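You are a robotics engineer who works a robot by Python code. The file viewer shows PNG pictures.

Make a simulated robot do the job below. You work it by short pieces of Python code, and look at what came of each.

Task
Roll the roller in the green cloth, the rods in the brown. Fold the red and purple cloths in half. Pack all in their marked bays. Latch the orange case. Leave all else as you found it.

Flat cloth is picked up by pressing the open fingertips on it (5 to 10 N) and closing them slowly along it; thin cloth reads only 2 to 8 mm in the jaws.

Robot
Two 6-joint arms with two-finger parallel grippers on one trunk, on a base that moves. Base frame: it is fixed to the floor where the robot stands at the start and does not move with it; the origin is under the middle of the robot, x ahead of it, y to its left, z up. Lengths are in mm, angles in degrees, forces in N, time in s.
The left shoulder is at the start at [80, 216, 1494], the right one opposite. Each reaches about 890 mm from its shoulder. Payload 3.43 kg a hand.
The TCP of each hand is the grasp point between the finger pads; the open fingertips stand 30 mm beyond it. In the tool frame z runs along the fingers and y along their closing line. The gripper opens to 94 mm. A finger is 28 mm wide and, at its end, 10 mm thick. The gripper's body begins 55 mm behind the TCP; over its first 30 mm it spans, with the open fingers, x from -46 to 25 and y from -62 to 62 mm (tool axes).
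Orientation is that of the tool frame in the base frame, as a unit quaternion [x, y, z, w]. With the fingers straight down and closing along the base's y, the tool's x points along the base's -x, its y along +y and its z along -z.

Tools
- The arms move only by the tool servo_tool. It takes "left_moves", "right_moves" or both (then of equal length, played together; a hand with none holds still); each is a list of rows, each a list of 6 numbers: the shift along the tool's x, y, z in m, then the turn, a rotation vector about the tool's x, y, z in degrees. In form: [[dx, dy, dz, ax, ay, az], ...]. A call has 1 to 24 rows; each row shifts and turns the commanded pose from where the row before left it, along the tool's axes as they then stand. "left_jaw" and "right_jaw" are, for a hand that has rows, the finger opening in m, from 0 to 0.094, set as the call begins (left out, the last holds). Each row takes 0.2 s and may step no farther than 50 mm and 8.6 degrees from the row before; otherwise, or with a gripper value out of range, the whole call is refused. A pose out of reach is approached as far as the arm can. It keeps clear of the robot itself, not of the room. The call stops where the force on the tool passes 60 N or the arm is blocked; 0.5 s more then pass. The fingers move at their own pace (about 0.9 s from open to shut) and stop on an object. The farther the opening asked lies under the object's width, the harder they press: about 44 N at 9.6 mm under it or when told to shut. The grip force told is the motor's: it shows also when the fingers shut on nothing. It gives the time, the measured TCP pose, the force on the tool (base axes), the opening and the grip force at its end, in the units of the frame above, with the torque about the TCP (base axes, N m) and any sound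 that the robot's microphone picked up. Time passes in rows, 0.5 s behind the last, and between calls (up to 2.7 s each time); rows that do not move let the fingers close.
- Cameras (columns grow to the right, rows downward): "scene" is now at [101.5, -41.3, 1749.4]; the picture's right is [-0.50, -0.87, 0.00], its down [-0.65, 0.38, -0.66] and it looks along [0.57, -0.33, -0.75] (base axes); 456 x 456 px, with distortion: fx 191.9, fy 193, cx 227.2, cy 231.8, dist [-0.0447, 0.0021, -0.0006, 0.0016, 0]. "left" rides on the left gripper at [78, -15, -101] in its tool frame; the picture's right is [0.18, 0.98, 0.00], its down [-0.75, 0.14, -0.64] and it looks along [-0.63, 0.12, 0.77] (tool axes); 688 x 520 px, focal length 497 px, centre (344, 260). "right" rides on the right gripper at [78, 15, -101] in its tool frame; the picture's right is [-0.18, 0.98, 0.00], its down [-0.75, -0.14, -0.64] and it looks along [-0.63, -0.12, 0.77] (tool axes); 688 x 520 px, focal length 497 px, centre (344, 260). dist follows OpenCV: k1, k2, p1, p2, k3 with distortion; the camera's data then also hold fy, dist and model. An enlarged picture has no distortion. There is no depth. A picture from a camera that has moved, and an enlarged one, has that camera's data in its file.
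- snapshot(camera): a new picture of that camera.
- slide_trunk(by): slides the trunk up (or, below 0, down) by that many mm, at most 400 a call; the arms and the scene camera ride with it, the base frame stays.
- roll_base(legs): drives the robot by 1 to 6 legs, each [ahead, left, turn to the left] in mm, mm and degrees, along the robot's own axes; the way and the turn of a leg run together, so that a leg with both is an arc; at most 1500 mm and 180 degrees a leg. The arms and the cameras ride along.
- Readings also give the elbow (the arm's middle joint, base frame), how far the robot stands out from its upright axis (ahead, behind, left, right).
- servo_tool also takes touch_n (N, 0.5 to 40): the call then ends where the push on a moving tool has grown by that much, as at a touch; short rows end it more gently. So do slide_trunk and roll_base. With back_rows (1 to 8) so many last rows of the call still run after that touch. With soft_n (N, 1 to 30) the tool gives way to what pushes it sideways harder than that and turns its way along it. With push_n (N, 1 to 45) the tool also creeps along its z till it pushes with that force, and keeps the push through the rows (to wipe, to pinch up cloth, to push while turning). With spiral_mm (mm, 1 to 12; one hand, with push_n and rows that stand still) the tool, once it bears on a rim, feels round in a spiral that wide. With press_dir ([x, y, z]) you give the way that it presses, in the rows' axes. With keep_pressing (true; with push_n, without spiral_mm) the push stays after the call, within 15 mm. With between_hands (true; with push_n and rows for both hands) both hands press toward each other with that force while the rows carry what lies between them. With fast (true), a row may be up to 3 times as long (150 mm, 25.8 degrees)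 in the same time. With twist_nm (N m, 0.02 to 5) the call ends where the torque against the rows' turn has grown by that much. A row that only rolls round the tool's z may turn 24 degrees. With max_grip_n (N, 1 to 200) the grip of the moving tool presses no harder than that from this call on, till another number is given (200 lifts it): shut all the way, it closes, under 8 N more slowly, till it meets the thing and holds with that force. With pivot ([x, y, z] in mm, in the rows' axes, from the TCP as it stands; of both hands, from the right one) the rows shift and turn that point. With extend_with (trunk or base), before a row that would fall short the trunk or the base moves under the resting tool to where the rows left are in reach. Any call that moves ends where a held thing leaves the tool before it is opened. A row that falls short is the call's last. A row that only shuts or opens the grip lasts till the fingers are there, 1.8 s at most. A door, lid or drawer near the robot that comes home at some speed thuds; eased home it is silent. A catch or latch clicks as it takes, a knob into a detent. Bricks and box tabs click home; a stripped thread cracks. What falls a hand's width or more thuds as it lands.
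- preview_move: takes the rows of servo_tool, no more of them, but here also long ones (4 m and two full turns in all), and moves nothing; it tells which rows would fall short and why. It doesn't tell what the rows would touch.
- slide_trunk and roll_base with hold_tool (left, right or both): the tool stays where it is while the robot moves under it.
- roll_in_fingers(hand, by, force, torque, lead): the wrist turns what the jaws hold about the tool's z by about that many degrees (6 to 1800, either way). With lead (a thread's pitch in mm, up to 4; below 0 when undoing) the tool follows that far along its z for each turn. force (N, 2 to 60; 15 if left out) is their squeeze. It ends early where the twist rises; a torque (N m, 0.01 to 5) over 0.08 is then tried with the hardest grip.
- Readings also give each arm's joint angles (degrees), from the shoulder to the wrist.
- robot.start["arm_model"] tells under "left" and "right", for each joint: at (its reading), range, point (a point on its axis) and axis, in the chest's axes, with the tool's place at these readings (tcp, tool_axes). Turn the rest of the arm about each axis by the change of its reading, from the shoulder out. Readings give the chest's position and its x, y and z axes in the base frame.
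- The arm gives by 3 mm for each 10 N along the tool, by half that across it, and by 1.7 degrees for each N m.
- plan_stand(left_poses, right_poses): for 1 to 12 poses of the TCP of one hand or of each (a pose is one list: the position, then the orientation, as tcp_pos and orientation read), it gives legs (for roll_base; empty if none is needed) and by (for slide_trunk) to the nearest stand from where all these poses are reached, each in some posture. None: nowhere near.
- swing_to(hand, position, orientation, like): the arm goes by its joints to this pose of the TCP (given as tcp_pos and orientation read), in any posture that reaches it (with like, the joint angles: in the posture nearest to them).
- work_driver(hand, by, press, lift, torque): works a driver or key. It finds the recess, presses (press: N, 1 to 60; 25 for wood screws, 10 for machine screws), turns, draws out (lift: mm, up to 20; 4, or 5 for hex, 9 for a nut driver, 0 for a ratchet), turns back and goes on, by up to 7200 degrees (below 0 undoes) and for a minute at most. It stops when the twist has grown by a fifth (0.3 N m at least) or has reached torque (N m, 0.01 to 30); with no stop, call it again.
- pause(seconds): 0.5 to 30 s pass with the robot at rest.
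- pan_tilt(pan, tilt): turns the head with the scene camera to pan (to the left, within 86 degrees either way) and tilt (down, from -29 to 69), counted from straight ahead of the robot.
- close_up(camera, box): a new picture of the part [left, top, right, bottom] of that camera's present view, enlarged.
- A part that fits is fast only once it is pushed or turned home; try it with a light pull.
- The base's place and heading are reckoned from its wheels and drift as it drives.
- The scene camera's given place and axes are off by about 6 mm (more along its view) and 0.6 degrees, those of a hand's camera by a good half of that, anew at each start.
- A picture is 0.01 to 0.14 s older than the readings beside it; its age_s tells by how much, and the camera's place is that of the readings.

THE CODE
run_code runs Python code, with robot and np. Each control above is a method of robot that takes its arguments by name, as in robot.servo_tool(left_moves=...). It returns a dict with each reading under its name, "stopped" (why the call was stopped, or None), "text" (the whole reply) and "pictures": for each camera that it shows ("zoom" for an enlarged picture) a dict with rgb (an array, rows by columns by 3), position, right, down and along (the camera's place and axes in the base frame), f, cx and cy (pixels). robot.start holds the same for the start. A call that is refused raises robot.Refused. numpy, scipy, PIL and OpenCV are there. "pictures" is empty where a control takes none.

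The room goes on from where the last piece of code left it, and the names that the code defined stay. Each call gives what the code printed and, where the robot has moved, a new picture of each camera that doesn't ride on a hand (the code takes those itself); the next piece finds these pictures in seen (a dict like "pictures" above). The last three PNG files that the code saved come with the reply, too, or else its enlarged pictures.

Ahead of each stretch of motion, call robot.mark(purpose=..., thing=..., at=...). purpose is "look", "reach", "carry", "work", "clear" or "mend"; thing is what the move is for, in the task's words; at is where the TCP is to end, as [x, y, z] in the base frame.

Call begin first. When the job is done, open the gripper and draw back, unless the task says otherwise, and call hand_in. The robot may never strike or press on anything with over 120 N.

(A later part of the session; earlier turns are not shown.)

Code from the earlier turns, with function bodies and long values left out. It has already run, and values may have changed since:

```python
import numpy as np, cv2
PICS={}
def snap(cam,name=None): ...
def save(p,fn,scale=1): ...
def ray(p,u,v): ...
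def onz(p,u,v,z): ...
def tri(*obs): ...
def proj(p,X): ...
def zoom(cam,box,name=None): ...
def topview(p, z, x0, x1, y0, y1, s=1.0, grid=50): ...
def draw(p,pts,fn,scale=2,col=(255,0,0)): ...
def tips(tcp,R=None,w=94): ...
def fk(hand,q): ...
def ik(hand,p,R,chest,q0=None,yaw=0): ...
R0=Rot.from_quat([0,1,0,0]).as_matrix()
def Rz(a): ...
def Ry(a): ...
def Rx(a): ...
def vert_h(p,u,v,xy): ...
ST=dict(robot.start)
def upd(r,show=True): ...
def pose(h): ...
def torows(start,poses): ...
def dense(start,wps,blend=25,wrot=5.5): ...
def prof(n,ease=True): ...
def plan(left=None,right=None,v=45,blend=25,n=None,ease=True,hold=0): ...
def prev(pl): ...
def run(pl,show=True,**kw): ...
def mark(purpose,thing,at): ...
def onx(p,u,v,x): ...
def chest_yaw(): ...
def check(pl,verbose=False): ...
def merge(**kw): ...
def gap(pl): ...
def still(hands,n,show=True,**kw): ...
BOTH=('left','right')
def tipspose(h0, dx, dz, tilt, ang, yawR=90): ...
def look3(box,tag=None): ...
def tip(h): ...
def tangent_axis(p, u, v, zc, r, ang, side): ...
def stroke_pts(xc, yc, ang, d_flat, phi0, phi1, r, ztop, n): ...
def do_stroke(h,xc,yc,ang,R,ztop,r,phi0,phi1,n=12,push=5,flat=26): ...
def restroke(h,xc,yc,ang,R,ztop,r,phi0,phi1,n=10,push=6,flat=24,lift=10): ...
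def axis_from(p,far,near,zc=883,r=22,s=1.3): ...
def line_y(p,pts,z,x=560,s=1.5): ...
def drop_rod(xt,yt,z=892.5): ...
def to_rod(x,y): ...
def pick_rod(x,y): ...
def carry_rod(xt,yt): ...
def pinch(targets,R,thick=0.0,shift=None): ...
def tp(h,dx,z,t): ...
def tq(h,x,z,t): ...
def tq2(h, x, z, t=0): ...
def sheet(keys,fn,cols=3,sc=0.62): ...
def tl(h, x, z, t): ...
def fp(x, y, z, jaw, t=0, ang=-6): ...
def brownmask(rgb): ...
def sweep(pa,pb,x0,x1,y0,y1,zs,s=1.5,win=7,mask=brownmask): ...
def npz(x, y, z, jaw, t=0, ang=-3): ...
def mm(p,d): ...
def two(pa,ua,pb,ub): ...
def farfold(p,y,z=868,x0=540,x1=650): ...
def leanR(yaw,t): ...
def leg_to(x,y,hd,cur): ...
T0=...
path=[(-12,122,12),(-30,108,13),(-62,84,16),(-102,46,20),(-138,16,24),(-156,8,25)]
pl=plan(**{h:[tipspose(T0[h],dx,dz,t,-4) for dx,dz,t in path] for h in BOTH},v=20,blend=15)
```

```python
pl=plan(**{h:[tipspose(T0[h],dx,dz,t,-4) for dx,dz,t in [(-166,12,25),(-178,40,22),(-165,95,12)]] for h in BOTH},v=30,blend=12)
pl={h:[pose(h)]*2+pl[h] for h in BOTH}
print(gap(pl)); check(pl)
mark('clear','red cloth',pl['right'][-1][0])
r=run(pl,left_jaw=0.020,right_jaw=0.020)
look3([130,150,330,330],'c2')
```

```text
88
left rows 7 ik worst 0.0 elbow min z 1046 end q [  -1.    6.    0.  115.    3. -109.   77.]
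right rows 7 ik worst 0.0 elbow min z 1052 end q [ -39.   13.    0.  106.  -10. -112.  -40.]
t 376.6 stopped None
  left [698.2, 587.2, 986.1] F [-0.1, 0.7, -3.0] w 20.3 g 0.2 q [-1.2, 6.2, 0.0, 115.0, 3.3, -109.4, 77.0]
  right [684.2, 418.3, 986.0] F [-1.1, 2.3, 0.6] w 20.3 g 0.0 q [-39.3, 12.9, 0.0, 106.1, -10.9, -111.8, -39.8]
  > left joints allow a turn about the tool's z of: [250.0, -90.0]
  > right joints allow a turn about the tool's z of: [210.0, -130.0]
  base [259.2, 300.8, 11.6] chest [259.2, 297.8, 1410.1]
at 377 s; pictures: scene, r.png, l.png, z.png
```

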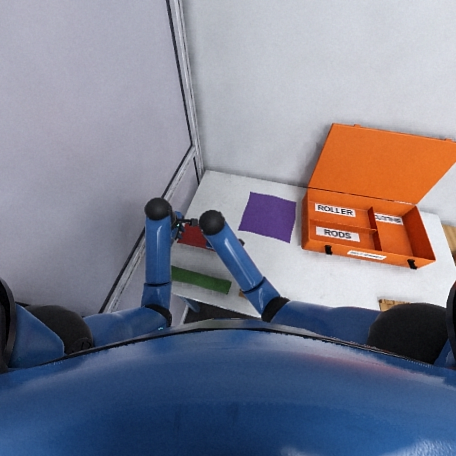

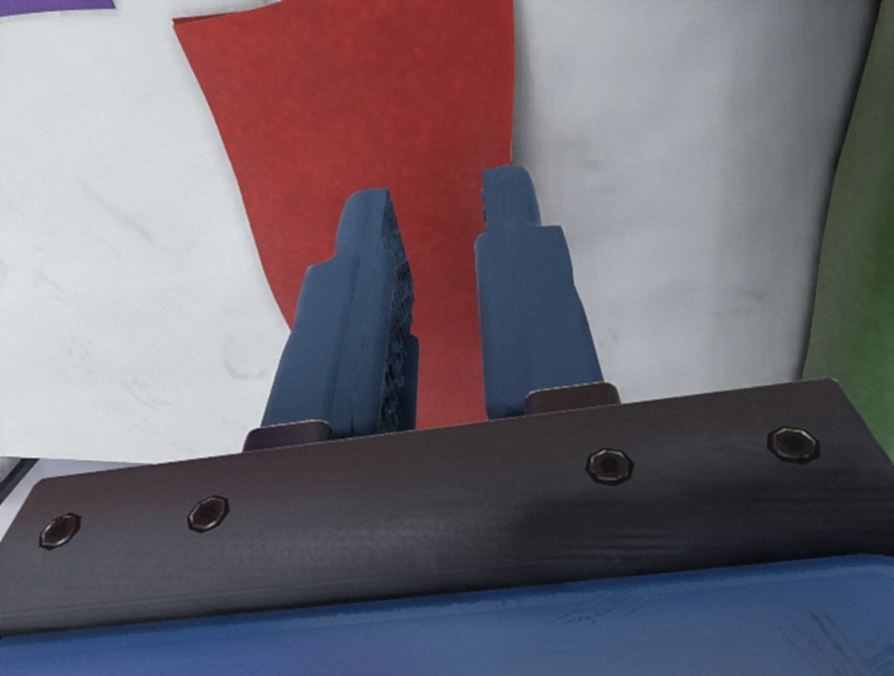

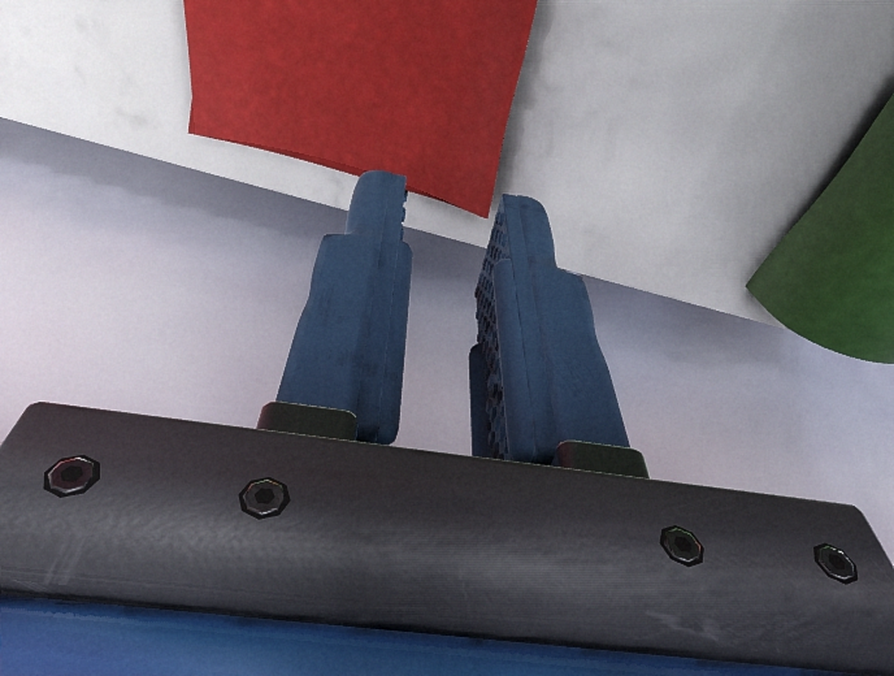

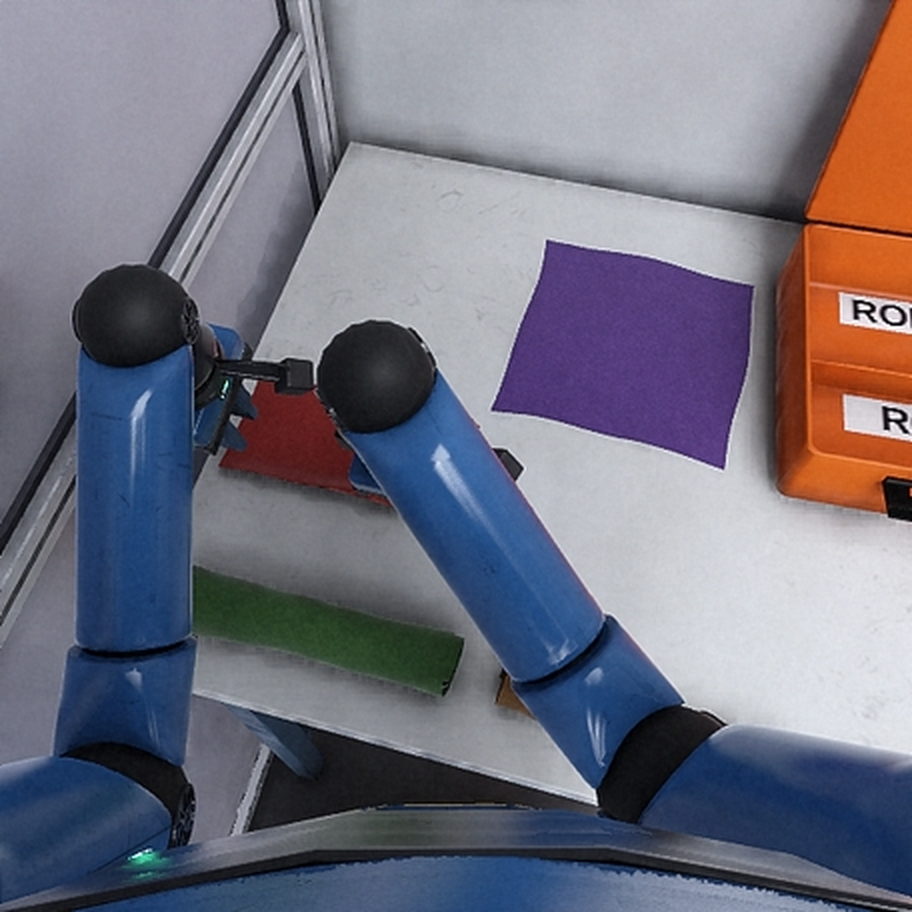

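```python
save(topview(PICS['zc2'],861,640,1120,40,660,1.6),'t.png',1) if False else None
from PIL import Image
Image.fromarray(topview(PICS['zc2'],861,640,1120,40,660,1.6)).save('t.png')
Image.fromarray(topview(PICS['rc2'],862,640,900,330,660,2.5)).save('t2.png')
Image.fromarray(topview(PICS['lc2'],862,640,900,400,660,2.5)).save('t3.png')
Rv=Rz(-5+90)@R0
for b in [(290,215,0),(290,200,0),(285,230,0)]:
  for cz in (1410,1380,1350):
    ch=np.array([b[0],b[1],cz]); o=[]
    for h,p in (('left',(955,318,890)),('right',(940,148,890))):
        q,e,pts=ik(h,p,Rv,ch,ST[h+'_joint angles'],b[2]); 
        pp,RR=tipspose(np.array([p[0],p[1],861.6]),4,140,12,-5); q2,e2,_=ik(h,pp,RR,ch,q,b[2])
        o.append((h,q.round().tolist(),round(e,1),round(pts[3][2]),round(e2,1),round(q2[5])))
    print(b,cz,o)
```

```text
(290, 215, 0) 1410 [('left', [-11.0, 47.0, 0.0, 32.0, -0.0, -79.0, 96.0], 0.0, 1191, 0.0, -101), ('right', [-15.0, 45.0, 0.0, 37.0, 0.0, -82.0, -70.0], 0.0, 1178, 0.0, -102)]
(290, 215, 0) 1380 [('left', [-11.0, 45.0, 0.0, 42.0, -0.0, -87.0, 96.0], 0.0, 1148, 0.0, -106), ('right', [-15.0, 43.0, 0.0, 46.0, 0.0, -89.0, -70.0], 0.0, 1139, 0.0, -107)]
(290, 215, 0) 1350 [('left', [-11.0, 44.0, 0.0, 50.0, -0.0, -93.0, 96.0], 0.0, 1113, 0.0, -110), ('right', [-15.0, 42.0, 0.0, 53.0, 0.0, -95.0, -70.0], 0.0, 1105, 0.0, -111)]
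(290, 200, 0) 1410 [('left', [-9.0, 46.0, 0.0, 34.0, -0.0, -80.0, 94.0], 0.0, 1185, 0.0, -102), ('right', [-16.0, 46.0, 0.0, 34.0, 0.0, -80.0, -69.0], 0.0, 1185, 0.0, -102)]
(290, 200, 0) 1380 [('left', [-9.0, 44.0, 0.0, 44.0, -0.0, -88.0, 94.0], 0.0, 1144, 0.0, -106), ('right', [-16.0, 44.0, 0.0, 44.0, 0.0, -88.0, -69.0], 0.0, 1144, 0.0, -106)]
(290, 200, 0) 1350 [('left', [-9.0, 43.0, 0.0, 51.0, -0.0, -94.0, 94.0], 0.0, 1110, 0.0, -110), ('right', [-16.0, 43.0, 0.0, 51.0, 0.0, -94.0, -69.0], 0.0, 1110, 0.0, -110)]
(285, 230, 0) 1410 [('left', [-12.0, 52.0, 0.0, 23.0, -0.0, -75.0, 97.0], 0.0, 1215, 0.0, -100), ('right', [-13.0, 45.0, 0.0, 36.0, 0.0, -81.0, -72.0], 0.0, 1180, 0.0, -102)]
(285, 230, 0) 1380 [('left', [-12.0, 47.0, 0.0, 37.0, -0.0, -85.0, 97.0], 0.0, 1161, 0.0, -104), ('right', [-13.0, 43.0, 0.0, 46.0, 0.0, -89.0, -72.0], 0.0, 1140, 0.0, -107)]
(285, 230, 0) 1350 [('left', [-12.0, 46.0, 0.0, 46.0, -0.0, -91.0, 97.0], 0.0, 1124, 0.0, -109), ('right', [-13.0, 42.0, 0.0, 52.0, 0.0, -95.0, -72.0], 0.0, 1107, 0.0, -111)]
at 377 s; pictures: t.png, t2.png, t3.png
```

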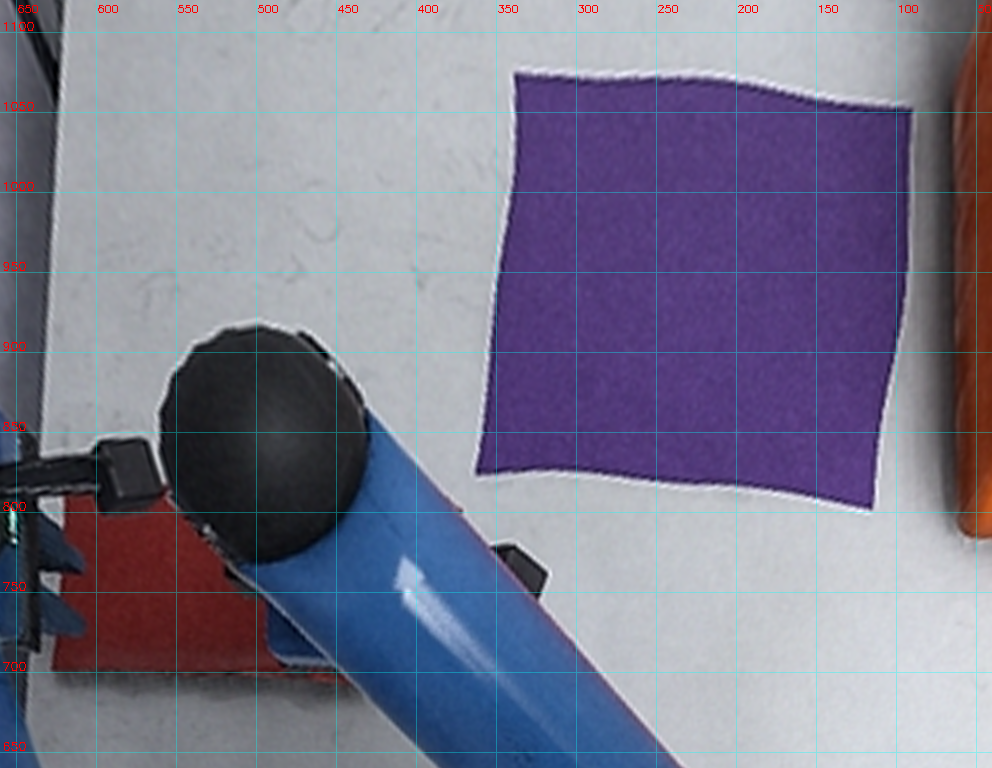

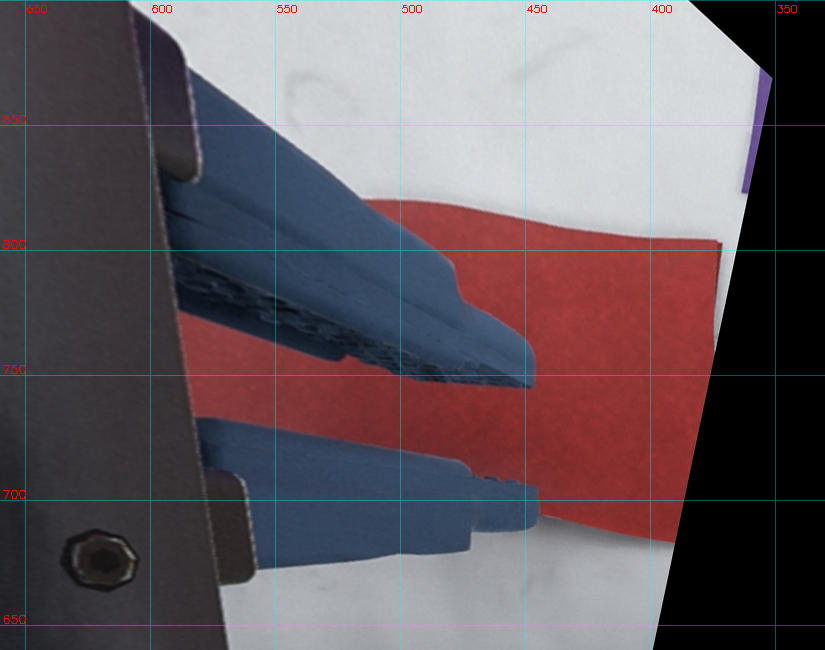

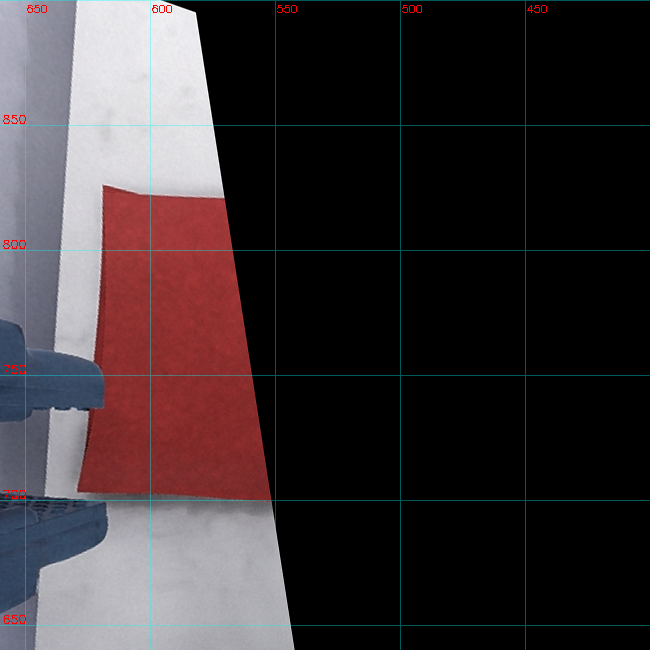

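```python
seenpos={}
for k,p in PICS.items():
    if p['position'][2]>1450:
        uv=proj(p,np.array([[790,66,958.],[790,-445,958],[1060,66,958]]))
        H,W=p['rgb'].shape[:2]
        ins=[(0<u<W and 0<v<H) for u,v in uv]
        if any(ins): print(k,np.round(p['position']),round(p['f']),(H,W),ins)
z=zoom('scene',[295,170,445,280],'case_c2'); save(z,'z.png',2); print(z['rgb'].shape,z['f'])
```

```text
s0 [ 102.  -41. 1749.] 192 (456, 456) [np.True_, np.True_, np.True_]
z3 [ 102.  -41. 1749.] 1084 (456, 456) [np.False_, np.True_, np.False_]
case0 [ 102.  -41. 1749.] 604 (456, 456) [np.True_, np.True_, np.True_]
cl0 [ 102.  -41. 1749.] 494 (456, 456) [np.True_, np.False_, np.False_]
s1 [  97.   47. 1748.] 192 (456, 456) [np.True_, np.True_, np.True_]
cl1 [  97.   47. 1748.] 616 (456, 456) [np.True_, np.False_, np.True_]
case1 [  97.   47. 1748.] 476 (456, 456) [np.True_, np.True_, np.True_]
case2 [  97.   47. 1748.] 618 (456, 456) [np.True_, np.True_, np.True_]
s2 [ 335.  326. 1737.] 192 (456, 456) [np.True_, np.True_, np.True_]
cl2 [ 335.  326. 1737.] 592 (456, 456) [np.True_, np.False_, np.False_]
s3 [ 281.   32. 1689.] 192 (456, 456) [np.True_, np.True_, np.True_]
case3 [ 281.   32. 1689.] 606 (456, 456) [np.True_, np.True_, np.True_]
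case4 [ 281.   32. 1689.] 718 (456, 456) [np.True_, np.True_, np.True_]
m1 [ 282.   33. 1689.] 770 (456, 456) [np.False_, np.True_, np.False_]
s100 [ 208.   33. 1689.] 192 (456, 456) [np.True_, np.True_, np.True_]
z140c [ 209.   33. 1690.] 776 (456, 456) [np.True_, np.False_, np.True_]
zc0 [ 358.  318. 1651.] 328 (456, 456) [np.True_, np.False_, np.True_]
zc1 [ 357.  318. 1651.] 427 (456, 456) [np.True_, np.False_, np.True_]
zc2 [ 357.  318. 1651.] 427 (456, 456) [np.True_, np.False_, np.True_]
(456, 456, 3) 536.1
at 377 s; pictures: z.png
```

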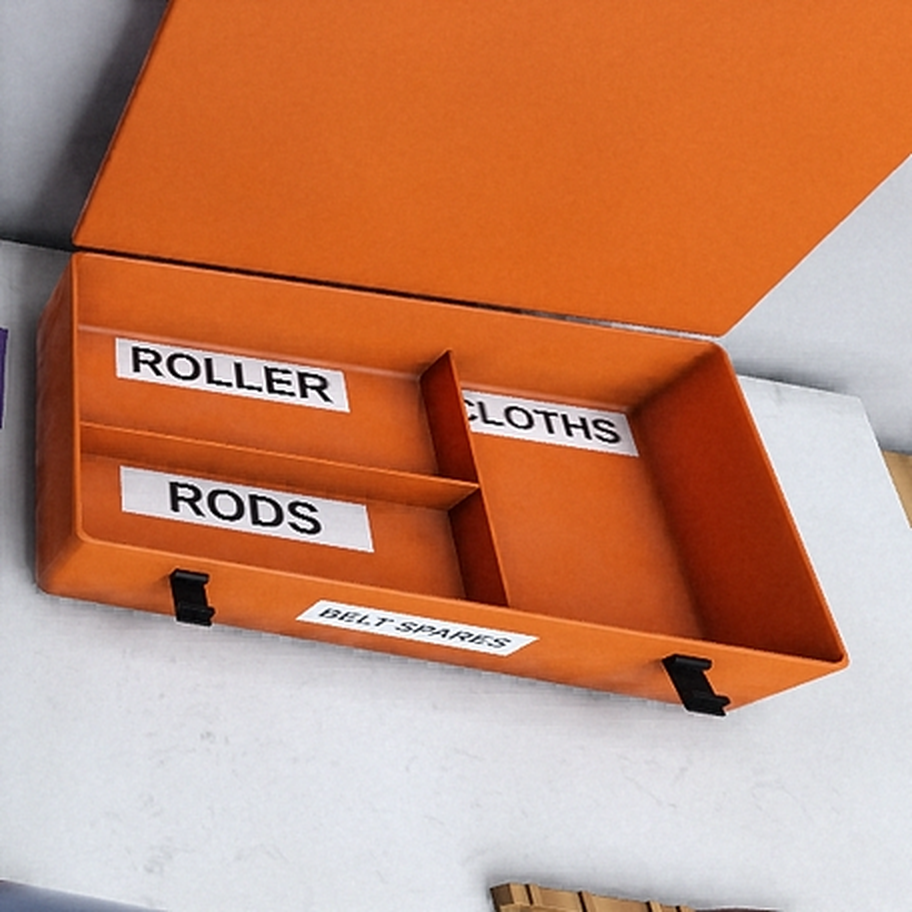

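```python
save(PICS['case0'],'a.png',2); save(PICS['case3'],'b.png',2); save(PICS['case4'],'c.png',2)
```

```text
at 377 s; pictures: a.png, b.png, c.png
```

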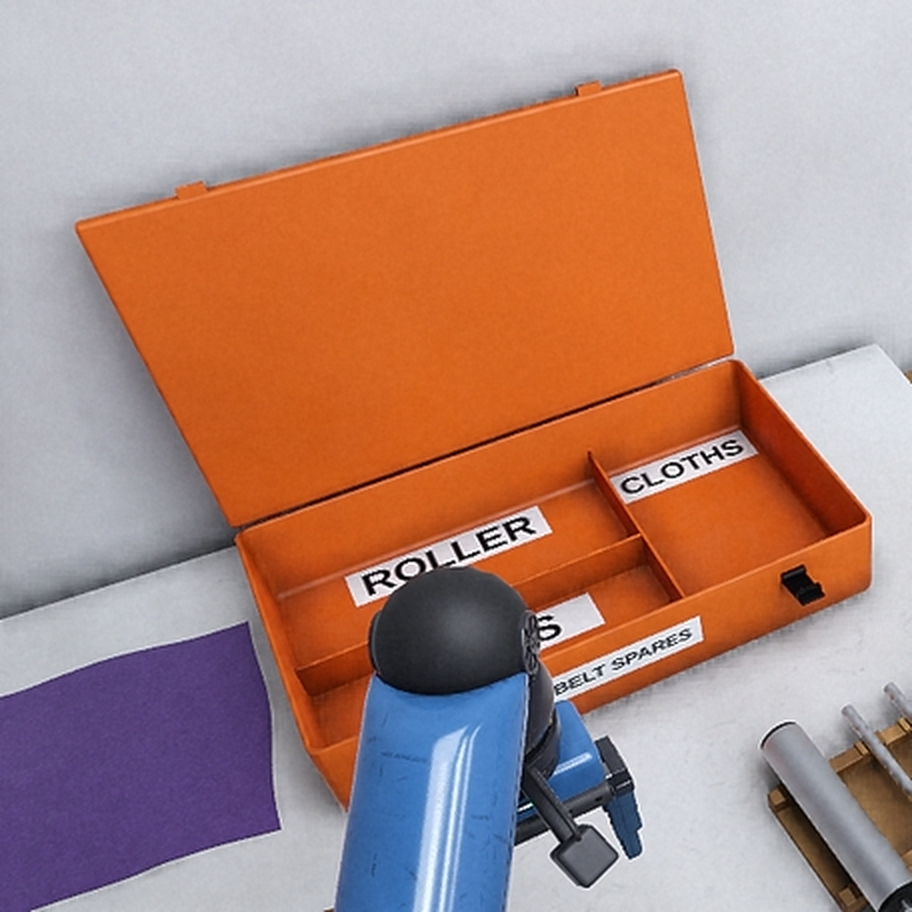

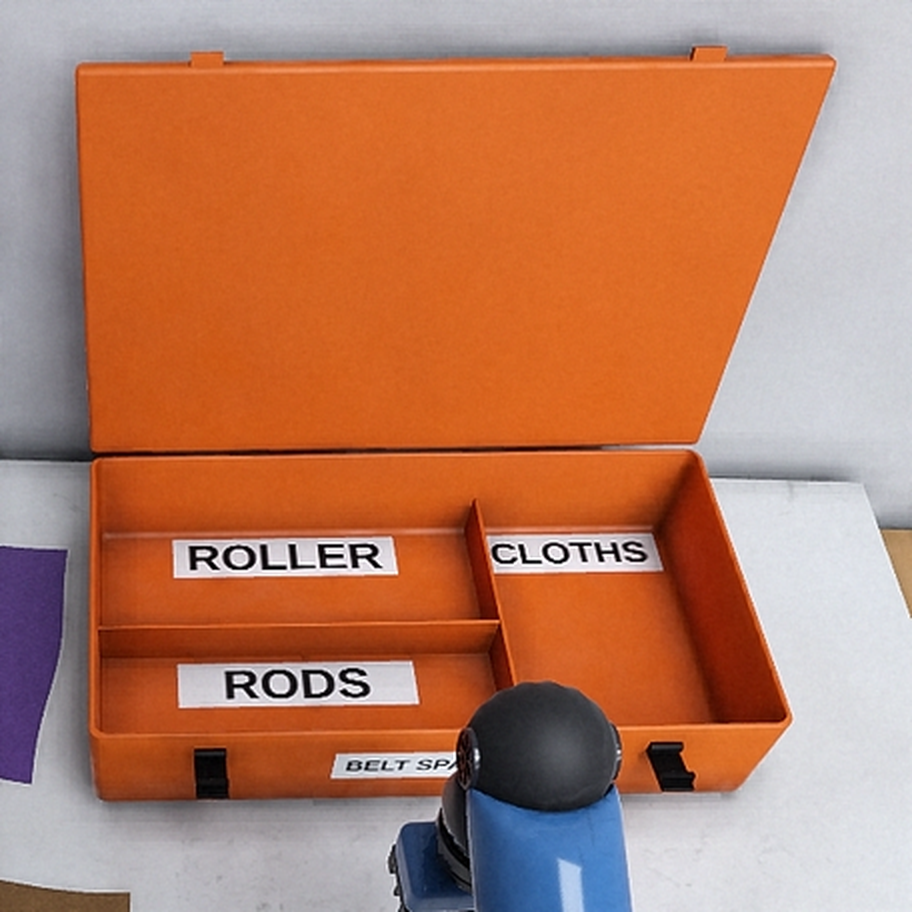

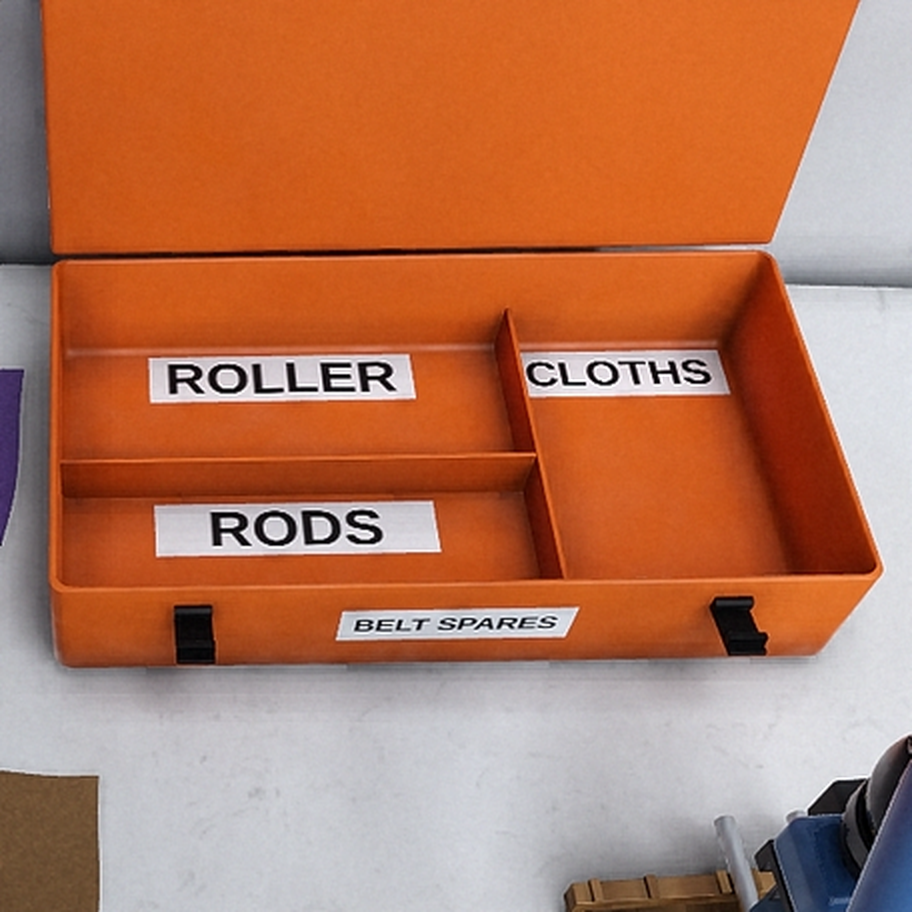

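```python
A,B,C,D=PICS['case_c2'],PICS['case0'],PICS['case4'],PICS['case3']
obs={'FL':[(A,77,540),(B,308,757),(C,50,589)],'FR':[(A,851,667),(B,875,520),(C,884,574)],'BL':[(A,73,250),(B,233,535),(C,52,260)],'BR':[(A,724,341),(B,739,357),(C,775,251)],
'T':[(A,478,486),(B,642,535),(C,536,455)],'Dback':[(A,450,351),(B,591,451),(C,508,309)],'Dleft':[(A,80,421),(B,298,670),(C,62,463)],
'ROLLER_tl':[(A,116,338),(B,344,578),(C,149,358)],'CLOTHS_br':[(A,638,456),(B,757,455),(C,730,394)],
'latchR_top':[(A,688,659),(B,793,570),(C,733,600)],'latchL_top':[(A,190,572),(C,193,607)],
'lidL':[(B,75,225),(D,77,66)],'lidR':[(B,681,70),(D,836,57)]}
for k,o in obs.items():
    X,e=tri(*[(p,u/2,v/2) for p,u,v in o]); print(k,X.round(1),e)
print('bottom FL',onz(A,40/2,592/2,860),onz(C,60/2,668/2,860),'bottom FR',onz(C,817/2,657/2,860),onz(B,872/2,592/2,860))
```

```text
FL [773.6  66.6 964.8] [0.9, 2.5, 1.6]
FR [ 780.  -446.3  962.7] [1.6, 2.8, 1.4]
BL [1054.1   68.3  965.2] [2.9, 3.9, 1.3]
BR [1061.6 -446.2  962.4] [3.3, 3.4, 1.2]
T [ 918.7 -266.7  911.7] [1.9, 2.6, 0.7]
Dback [1056.  -268.1  912.7] [1.9, 2.2, 0.5]
Dleft [890.7  57.9 942.7] [5.7, 5.3, 1.8]
ROLLER_tl [1043.6   -1.5  877.7] [2.3, 3.3, 1.4]
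CLOTHS_br [1001.3 -431.1  878.8] [2.5, 3.9, 1.8]
latchR_top [ 775.6 -358.5  944.4] [0.8, 1.3, 0.7]
latchL_top [776.9 -22.9 942.1] [0.9, 0.9]
lidL [1116.4   67.2 1245.1] [1.6, 1.6]
lidR [1136.5 -446.6 1236.8] [1.9, 1.9]
bottom FL [783.9  57.3 860. ] [782.   62.9 860. ] bottom FR [ 785.  -449.9  860. ] [ 779.7 -444.2  860. ]
at 377 s; pictures: none, as the robot has not moved
```

```python
E=PICS['zc2']
for k,o in {'pFR':[(B,248,622),(C,24,370),(E,754,286)],'pNR':[(B,281,829),(D,33,783),(E,725,468)]}.items():
    X,e=tri(*[(p,u/2,v/2) for p,u,v in o]); print(k,X.round(1),e,[onz(p,u/2,v/2,861).round() for p,u,v in o])
for zz in (950,955,960):
    print(zz,[ (k,[onz(p,u/2,v/2,zz)[:2].round().tolist() for p,u,v in obs[k]]) for k in ('FL','FR','BL','BR')])
```

```text
pFR [1038.6   92.7  871.6] [2.9, 1.0, 2.4] [array([1046.,   96.,  861.]), array([1049.,   93.,  861.]), array([1051.,   89.,  861.])]
pNR [795.3 115.9 868.3] [3.5, 1.4, 3.0] [array([798., 119., 861.]), array([800., 115., 861.]), array([803., 113., 861.])]
950 [('FL', [[784.0, 61.0], [784.0, 70.0], [785.0, 66.0]]), ('FR', [[789.0, -462.0], [787.0, -451.0], [791.0, -455.0]]), ('BL', [[1074.0, 61.0], [1067.0, 72.0], [1071.0, 68.0]]), ('BR', [[1079.0, -463.0], [1072.0, -450.0], [1075.0, -455.0]])]
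955 [('FL', [[781.0, 62.0], [779.0, 69.0], [782.0, 66.0]]), ('FR', [[786.0, -457.0], [783.0, -449.0], [787.0, -452.0]]), ('BL', [[1069.0, 63.0], [1061.0, 71.0], [1066.0, 68.0]]), ('BR', [[1074.0, -457.0], [1066.0, -447.0], [1069.0, -452.0]])]
960 [('FL', [[777.0, 64.0], [775.0, 69.0], [778.0, 66.0]]), ('FR', [[783.0, -451.0], [779.0, -446.0], [784.0, -449.0]]), ('BL', [[1063.0, 65.0], [1055.0, 70.0], [1061.0, 67.0]]), ('BR', [[1069.0, -452.0], [1060.0, -445.0], [1064.0, -449.0]])]
at 377 s; pictures: none, as the robot has not moved
```

```python
cur=np.array([*ST['chest position'][:2],chest_yaw()])
leg=leg_to(292,208,0,cur); print(cur,leg)
mark('reach','purple cloth',[932,138,915])
r=upd(robot.roll_base(legs=[leg]))
print(chest_yaw())
Rv=leanR(85,0)
PT={'left':(947,307),'right':(932,138)}
pl=plan(**{h:[([PT[h][0]-70,PT[h][1]+8,975],leanR(85,8)),([PT[h][0],PT[h][1],922],Rv)] for h in BOTH},v=45,blend=40)
print(gap(pl)); check(pl)
```

```text
[259.2 297.8  11.5] [23.64366191056519, -92.79995293585392, -11.54252570043687]
t 378.3 stopped None
  left [780.9, 402.3, 986.8] F [1.9, 0.6, -1.4] w 20.3 g 0.1 q [-1.2, 6.2, 0.0, 115.0, 3.3, -109.5, 77.0]
  right [733.5, 239.5, 985.6] F [0.5, 0.1, 1.1] w 20.3 g 0.1 q [-39.2, 12.8, 0.0, 106.1, -10.7, -111.6, -39.7]
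  base [296.6, 210.2, 0.2] chest [292.8, 205.3, 1410.1]
0.057295760414500616
84
left rows 7 ik worst 0.0 elbow min z 1058 end q [-11.  42.   0.  48.  -0. -90.  96.]
right rows 7 ik worst 0.0 elbow min z 1067 end q [-15.  40.   0.  52.   0. -92. -70.]
at 378 s; pictures: scene
```

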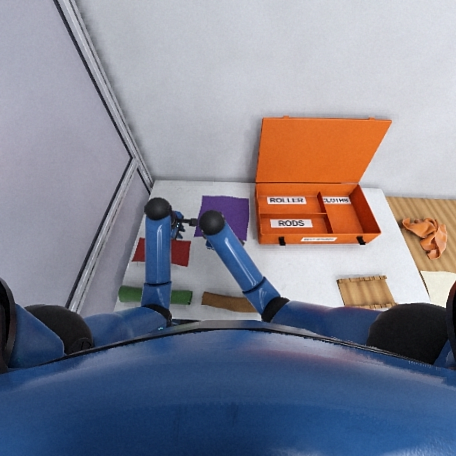

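```python
PT={'left':(947,308),'right':(932,138)}
pl=plan(left=[([888,328,975],leanR(85,8)),([947,308,922],Rv)],right=[([868,152,975],leanR(85,8)),([932,138,922],Rv)],v=45,blend=40)
print(gap(pl))
r=run(pl,left_jaw=0.040,right_jaw=0.040)
look3([150,150,330,330],'c3')
```

```text
88
t 380.2 stopped None
  left [947.1, 310.0, 921.9] F [0.2, 1.4, -0.1] w 40.3 g 0.0 q [-11.2, 41.4, 0.0, 48.8, 0.2, -90.2, 96.2]
  right [932.6, 139.1, 922.2] F [0.5, 1.6, 1.4] w 40.3 g 0.1 q [-14.7, 39.6, 0.0, 52.2, -0.1, -91.8, -70.4]
  > left joints allow a turn about the tool's z of: [260.0, -70.0]
  > right joints allow a turn about the tool's z of: [240.0, -100.0]
  base [288.1, 207.0, 0.2] chest [293.3, 207.3, 1410.1]
at 380 s; pictures: scene, r.png, l.png, z.png
```

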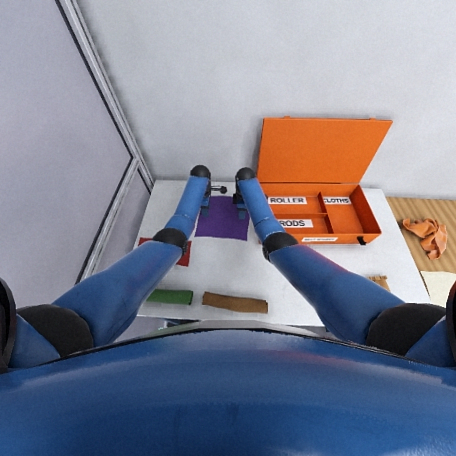

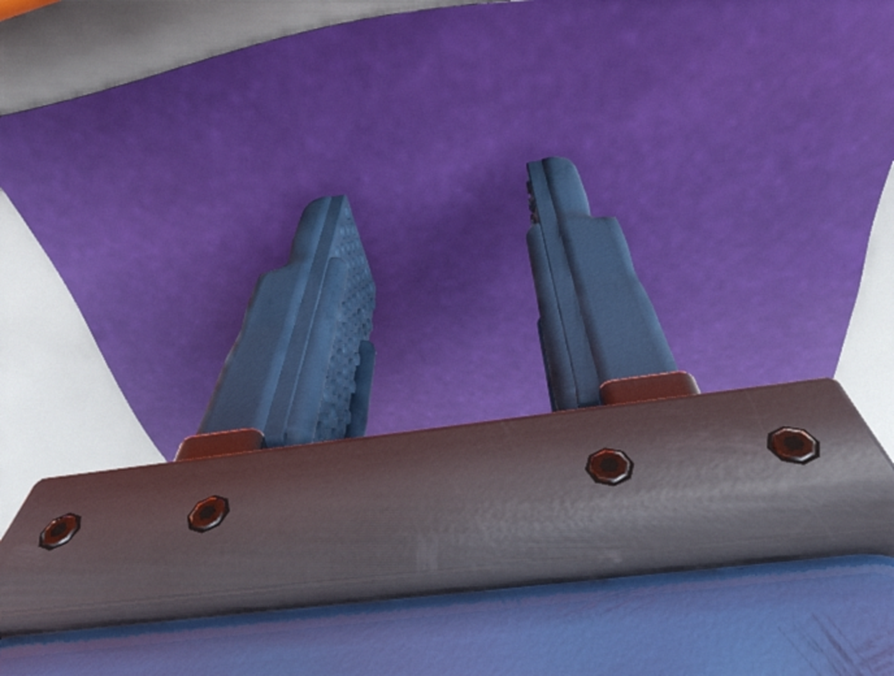

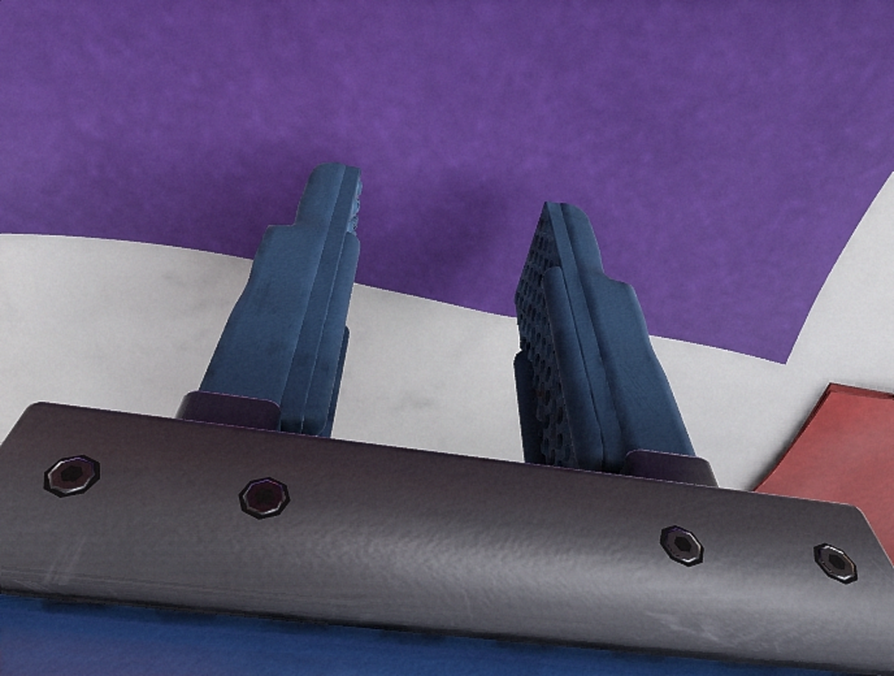

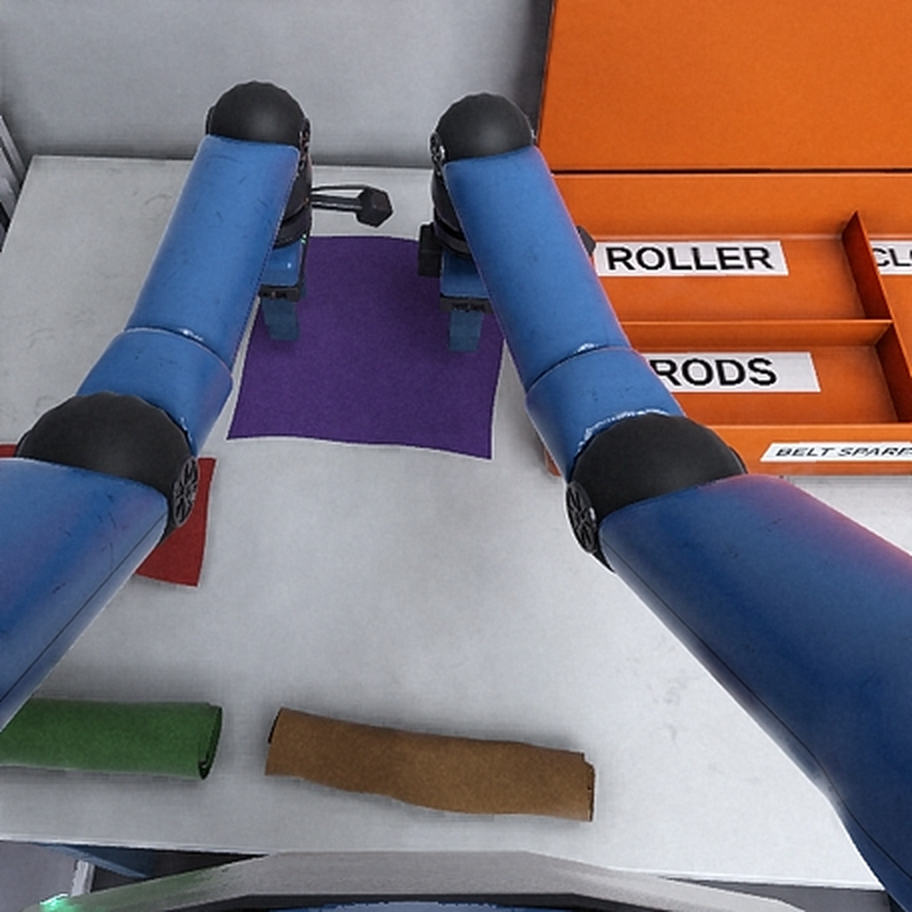

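```python
print(mm(PICS['rc3'],{'far1':(0,187,861),'far2':(65,285,861),'far3':(135,410,861),'far4':(170,458,861),'near1':(893,160,861),'near2':(868,245,861),'near3':(835,378,861),'side1':(0,115,861),'side2':(270,40,861),'side3':(520,1,861)}))
print(mm(PICS['lc3'],{'corner':(787,364,861),'near':(893,172,861),'near2':(830,265,861),'s1':(0,234,861),'s2':(250,258,861),'s3':(440,302,861)}))
```

```text
Traceback (most recent call last):
  File "code172", line 2, in <module>
    print(mm(PICS['rc3'],{'far1':(0,187,861),'far2':(65,285,861),'far3':(135,410,861),'far4':(170,458,861),'near1':(893,160,861),'near2':(868,245,861),'near3':(835,378,861),'side1':(0,115,861),'side2':(270,40,861),'side3':(520,1,861)}))
          ~~^^^^^^^^^^^^^^^^^^^^^^^^^^^^^^^^^^^^^^^^^^^^^^^^^^^^^^^^^^^^^^^^^^^^^^^^^^^^^^^^^^^^^^^^^^^^^^^^^^^^^^^^^^^^^^^^^^^^^^^^^^^^^^^^^^^^^^^^^^^^^^^^^^^^^^^^^^^^^^^^^^^^^^^^^^^^^^^^^^^^^^^^^^^^^^^^^^^^^^^^^^^^^^^^^^^^^^^^^^^^^^^
  File "code130", line 2, in mm
    def mm(p,d): return {nm:onz(p,u/f,v/f,zz).round(1).tolist() for nm,(u,v,zz) in d.items()}
                                  ~^~
TypeError: unsupported operand type(s) for /: 'int' and 'function'
at 380 s; pictures: none, as the robot has not moved
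```

```python
f=1.3
def mm(p,d,s=1.3): return {nm:onz(p,u/s,v/s,zz).round(1).tolist() for nm,(u,v,zz) in d.items()}
print(mm(PICS['rc3'],{'far1':(0,187,861),'far2':(65,285,861),'far3':(135,410,861),'far4':(170,458,861),'near1':(893,160,861),'near2':(868,245,861),'near3':(835,378,861),'side1':(0,115,861),'side2':(270,40,861),'side3':(520,1,861)}))
print(mm(PICS['lc3'],{'corner':(787,364,861),'near':(893,172,861),'near2':(830,265,861),'s1':(0,234,861),'s2':(250,258,861),'s3':(440,302,861)}))
```

```text
{'far1': [1051.6, 107.9, 861.0], 'far2': [1055.1, 140.9, 861.0], 'far3': [1065.5, 195.2, 861.0], 'far4': [1067.5, 222.4, 861.0], 'near1': [816.8, 164.5, 861.0], 'near2': [819.6, 191.0, 861.0], 'near3': [823.3, 245.4, 861.0], 'side1': [1037.7, 91.0, 861.0], 'side2': [963.7, 92.8, 861.0], 'side3': [905.0, 100.3, 861.0]}
{'corner': [826.3, 365.4, 861.0], 'near': [828.2, 295.9, 861.0], 'near2': [830.8, 326.0, 861.0], 's1': [1072.9, 339.7, 861.0], 's2': [1002.3, 340.7, 861.0], 's3': [945.0, 351.2, 861.0]}
at 380 s; pictures: none, as the robot has not moved
```

```python
mark('reach','purple cloth',[934,139,891])
pinch({'left':(949.5,309),'right':(934,139)},Rv)
look3([150,150,330,330],'c4')
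```

```text
pressed [('left', [949.7, 309.6, 891.7], [-1.9, 2.7, 6.1]), ('right', [933.3, 140.3, 891.5], [-0.9, -0.1, 6.5])]
pinched [('left', [950.3, 308.8, 891.6], [0.7, 3.5, 6.5], 2.3, 27.3), ('right', [933.3, 140.4, 891.5], [-0.9, 0.8, 7.7], 2.3, 26.9)] None
at 386 s; pictures: scene, r.png, l.png, z.png
```

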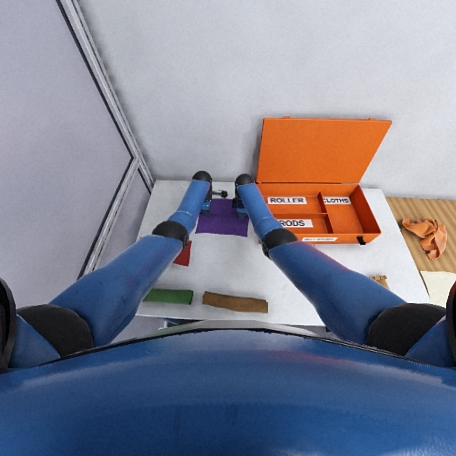

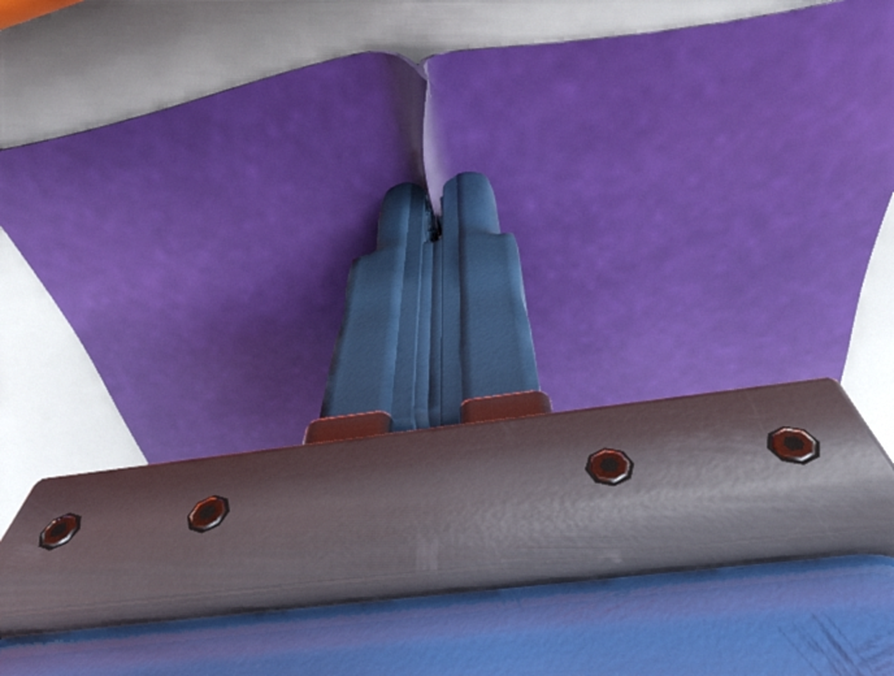

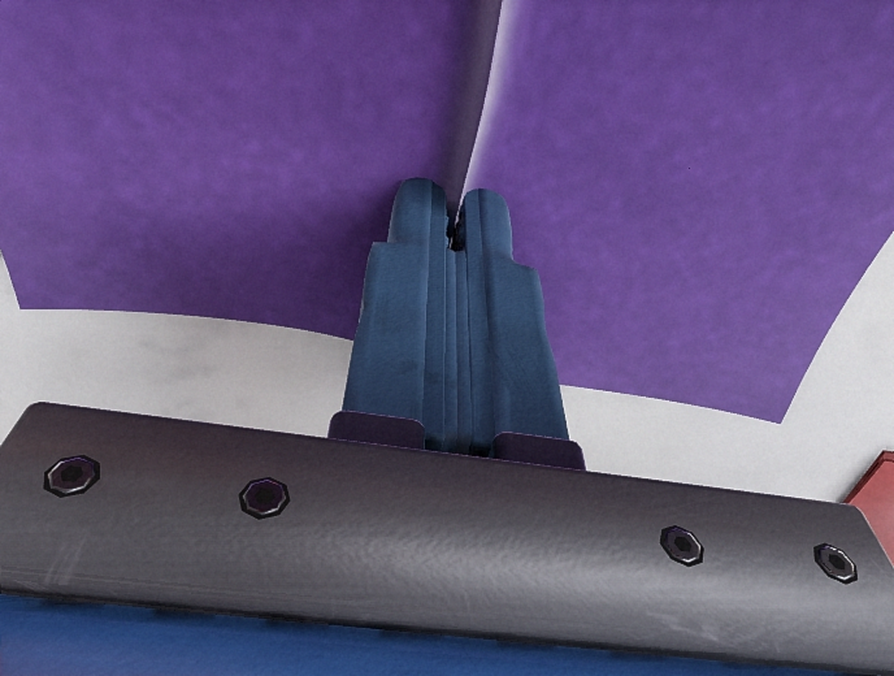

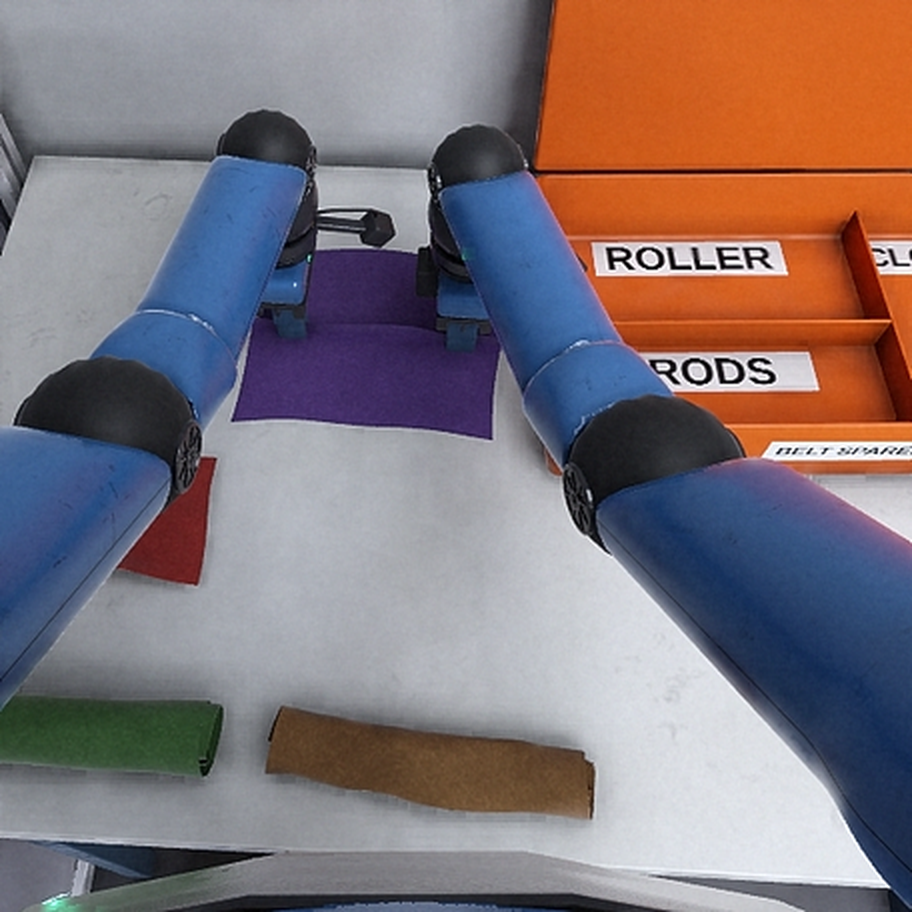

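```python
TP={h:tip(h).copy() for h in BOTH}; print(TP)
half=np.linalg.norm((TP['left']-TP['right'])[:2])/2; c0=(TP['left']+TP['right'])/2
ang0=-np.degrees(np.arctan2(TP['left'][0]-TP['right'][0],TP['left'][1]-TP['right'][1])); print(half,c0,ang0)
def two(h,cx,cy,z,tilt,ang):
    s=1 if h=='left' else -1
    t=np.array([cx,cy,z])+Rz(ang)@np.array([0,s*half,0])
    return tipspose(t,0,0,tilt,ang+0.7)
P1=[(c0[0],c0[1],905,2,ang0),(c0[0]-10,c0[1]+1,975,8,ang0),(c0[0]-70,c0[1]+1,1008,12,-4),(790,214,1008,15,-1),(772,210,1004,16,-0.7)]
pl1=plan(**{h:[two(h,*a) for a in P1] for h in BOTH},v=32,blend=30)
print(len(pl1['left']),gap(pl1)); check(pl1)
P2=[(772+dx,210,861.6+dz,t,-0.7) for dx,dz,t in [(-12,122,16),(-30,108,17),(-62,84,19),(-102,46,22),(-138,16,24),(-156,8,25)]]
ch=np.array(ST['chest position'])
for a in P2+[(616-10,210,873,25,-0.7),(600,210,905,22,-0.7)]:
    print(a,[ (lambda o:(o[0].round().tolist(),round(o[1],1)))(ik(h,*two(h,*a),ch,ST[h+'_joint angles'],chest_yaw())) for h in BOTH])
```

```text
{'left': array([950.3, 308.9, 861.6]), 'right': array([933.5, 140.3, 861.5])}
84.73041911990789 [941.9 224.6 861.6] -5.717548938323285
11 87
left rows 11 ik worst 0.0 elbow min z 1058 end q [ -21.    9.    0.  120.   -6. -114.  108.]
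right rows 11 ik worst 0.0 elbow min z 1058 end q [ -21.    9.    0.  121.   -6. -114.  -72.]
(760, 210, 983.6, 16, -0.7) [([-22.0, 6.0, 0.0, 120.0, -6.0, -111.0, 109.0], 0.0), ([-22.0, 5.0, 0.0, 121.0, -6.0, -111.0, -71.0], 0.0)]
(742, 210, 969.6, 17, -0.7) [([-23.0, 1.0, 0.0, 122.0, -7.0, -108.0, 110.0], 0.0), ([-24.0, 1.0, 0.0, 122.0, -7.0, -108.0, -69.0], 0.0)]
(710, 210, 945.6, 19, -0.7) [([-26.0, -6.0, 0.0, 125.0, -8.0, -102.0, 113.0], 0.0), ([-27.0, -6.0, 0.0, 125.0, -9.0, -102.0, -66.0], 0.0)]
(670, 210, 907.6, 22, -0.7) [([-31.0, -16.0, 0.0, 126.0, -11.0, -91.0, 119.0], 0.0), ([-32.0, -16.0, 0.0, 126.0, -12.0, -91.0, -60.0], 0.0)]
(634, 210, 877.6, 24, -0.7) [([-37.0, -23.0, 0.0, 125.0, -14.0, -83.0, 127.0], 0.0), ([-38.0, -23.0, 0.0, 125.0, -15.0, -83.0, -52.0], 0.0)]
(616, 210, 869.6, 25, -0.7) [([-41.0, -26.0, 0.0, 125.0, -16.0, -80.0, 131.0], 0.0), ([-42.0, -26.0, 0.0, 125.0, -17.0, -81.0, -48.0], 0.0)]
(606, 210, 873, 25, -0.7) [([-43.0, -27.0, 0.0, 126.0, -17.0, -81.0, 133.0], 0.0), ([-44.0, -27.0, 0.0, 126.0, -17.0, -82.0, -46.0], 0.0)]
(600, 210, 905, 22, -0.7) [([-42.0, -25.0, 0.0, 132.0, -15.0, -90.0, 130.0], 0.0), ([-43.0, -25.0, 0.0, 132.0, -15.0, -90.0, -49.0], 0.0)]
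at 386 s; pictures: none, as the robot has not moved
```

```python
P1=[(c0[0],c0[1],905,2,ang0),(c0[0]-10,c0[1]+1,975,9,ang0),(c0[0]-70,c0[1]+1,1008,14,-4),(795,214,1008,18,-1),(778,210,1004,18,-0.7)]
pl1=plan(**{h:[two(h,*a) for a in P1] for h in BOTH},v=28,blend=30)
prev(pl1)
mark('work','purple cloth',two('right',622,210,869.6,25,-0.7)[0])
r=run(pl1)
look3([150,150,330,330],'c5')
```

```text
every row is in reach
t 389.2 stopped None
  left [769.2, 294.6, 1029.1] F [0.9, 1.0, -1.8] w 2.3 g 27.0 q [-21.1, 7.8, 0.0, 120.6, -6.6, -111.6, 107.6]
  right [768.2, 123.5, 1029.6] F [0.9, 2.5, 0.7] w 2.3 g 26.5 q [-21.4, 7.8, 0.0, 120.8, -6.8, -111.7, -72.0]
  > left joints allow a turn about the tool's z of: [280.0, -60.0]
  > right joints allow a turn about the tool's z of: [240.0, -100.0]
  base [288.1, 207.0, 0.2] chest [293.0, 207.8, 1410.1]
at 390 s; pictures: scene, r.png, l.png, z.png
```

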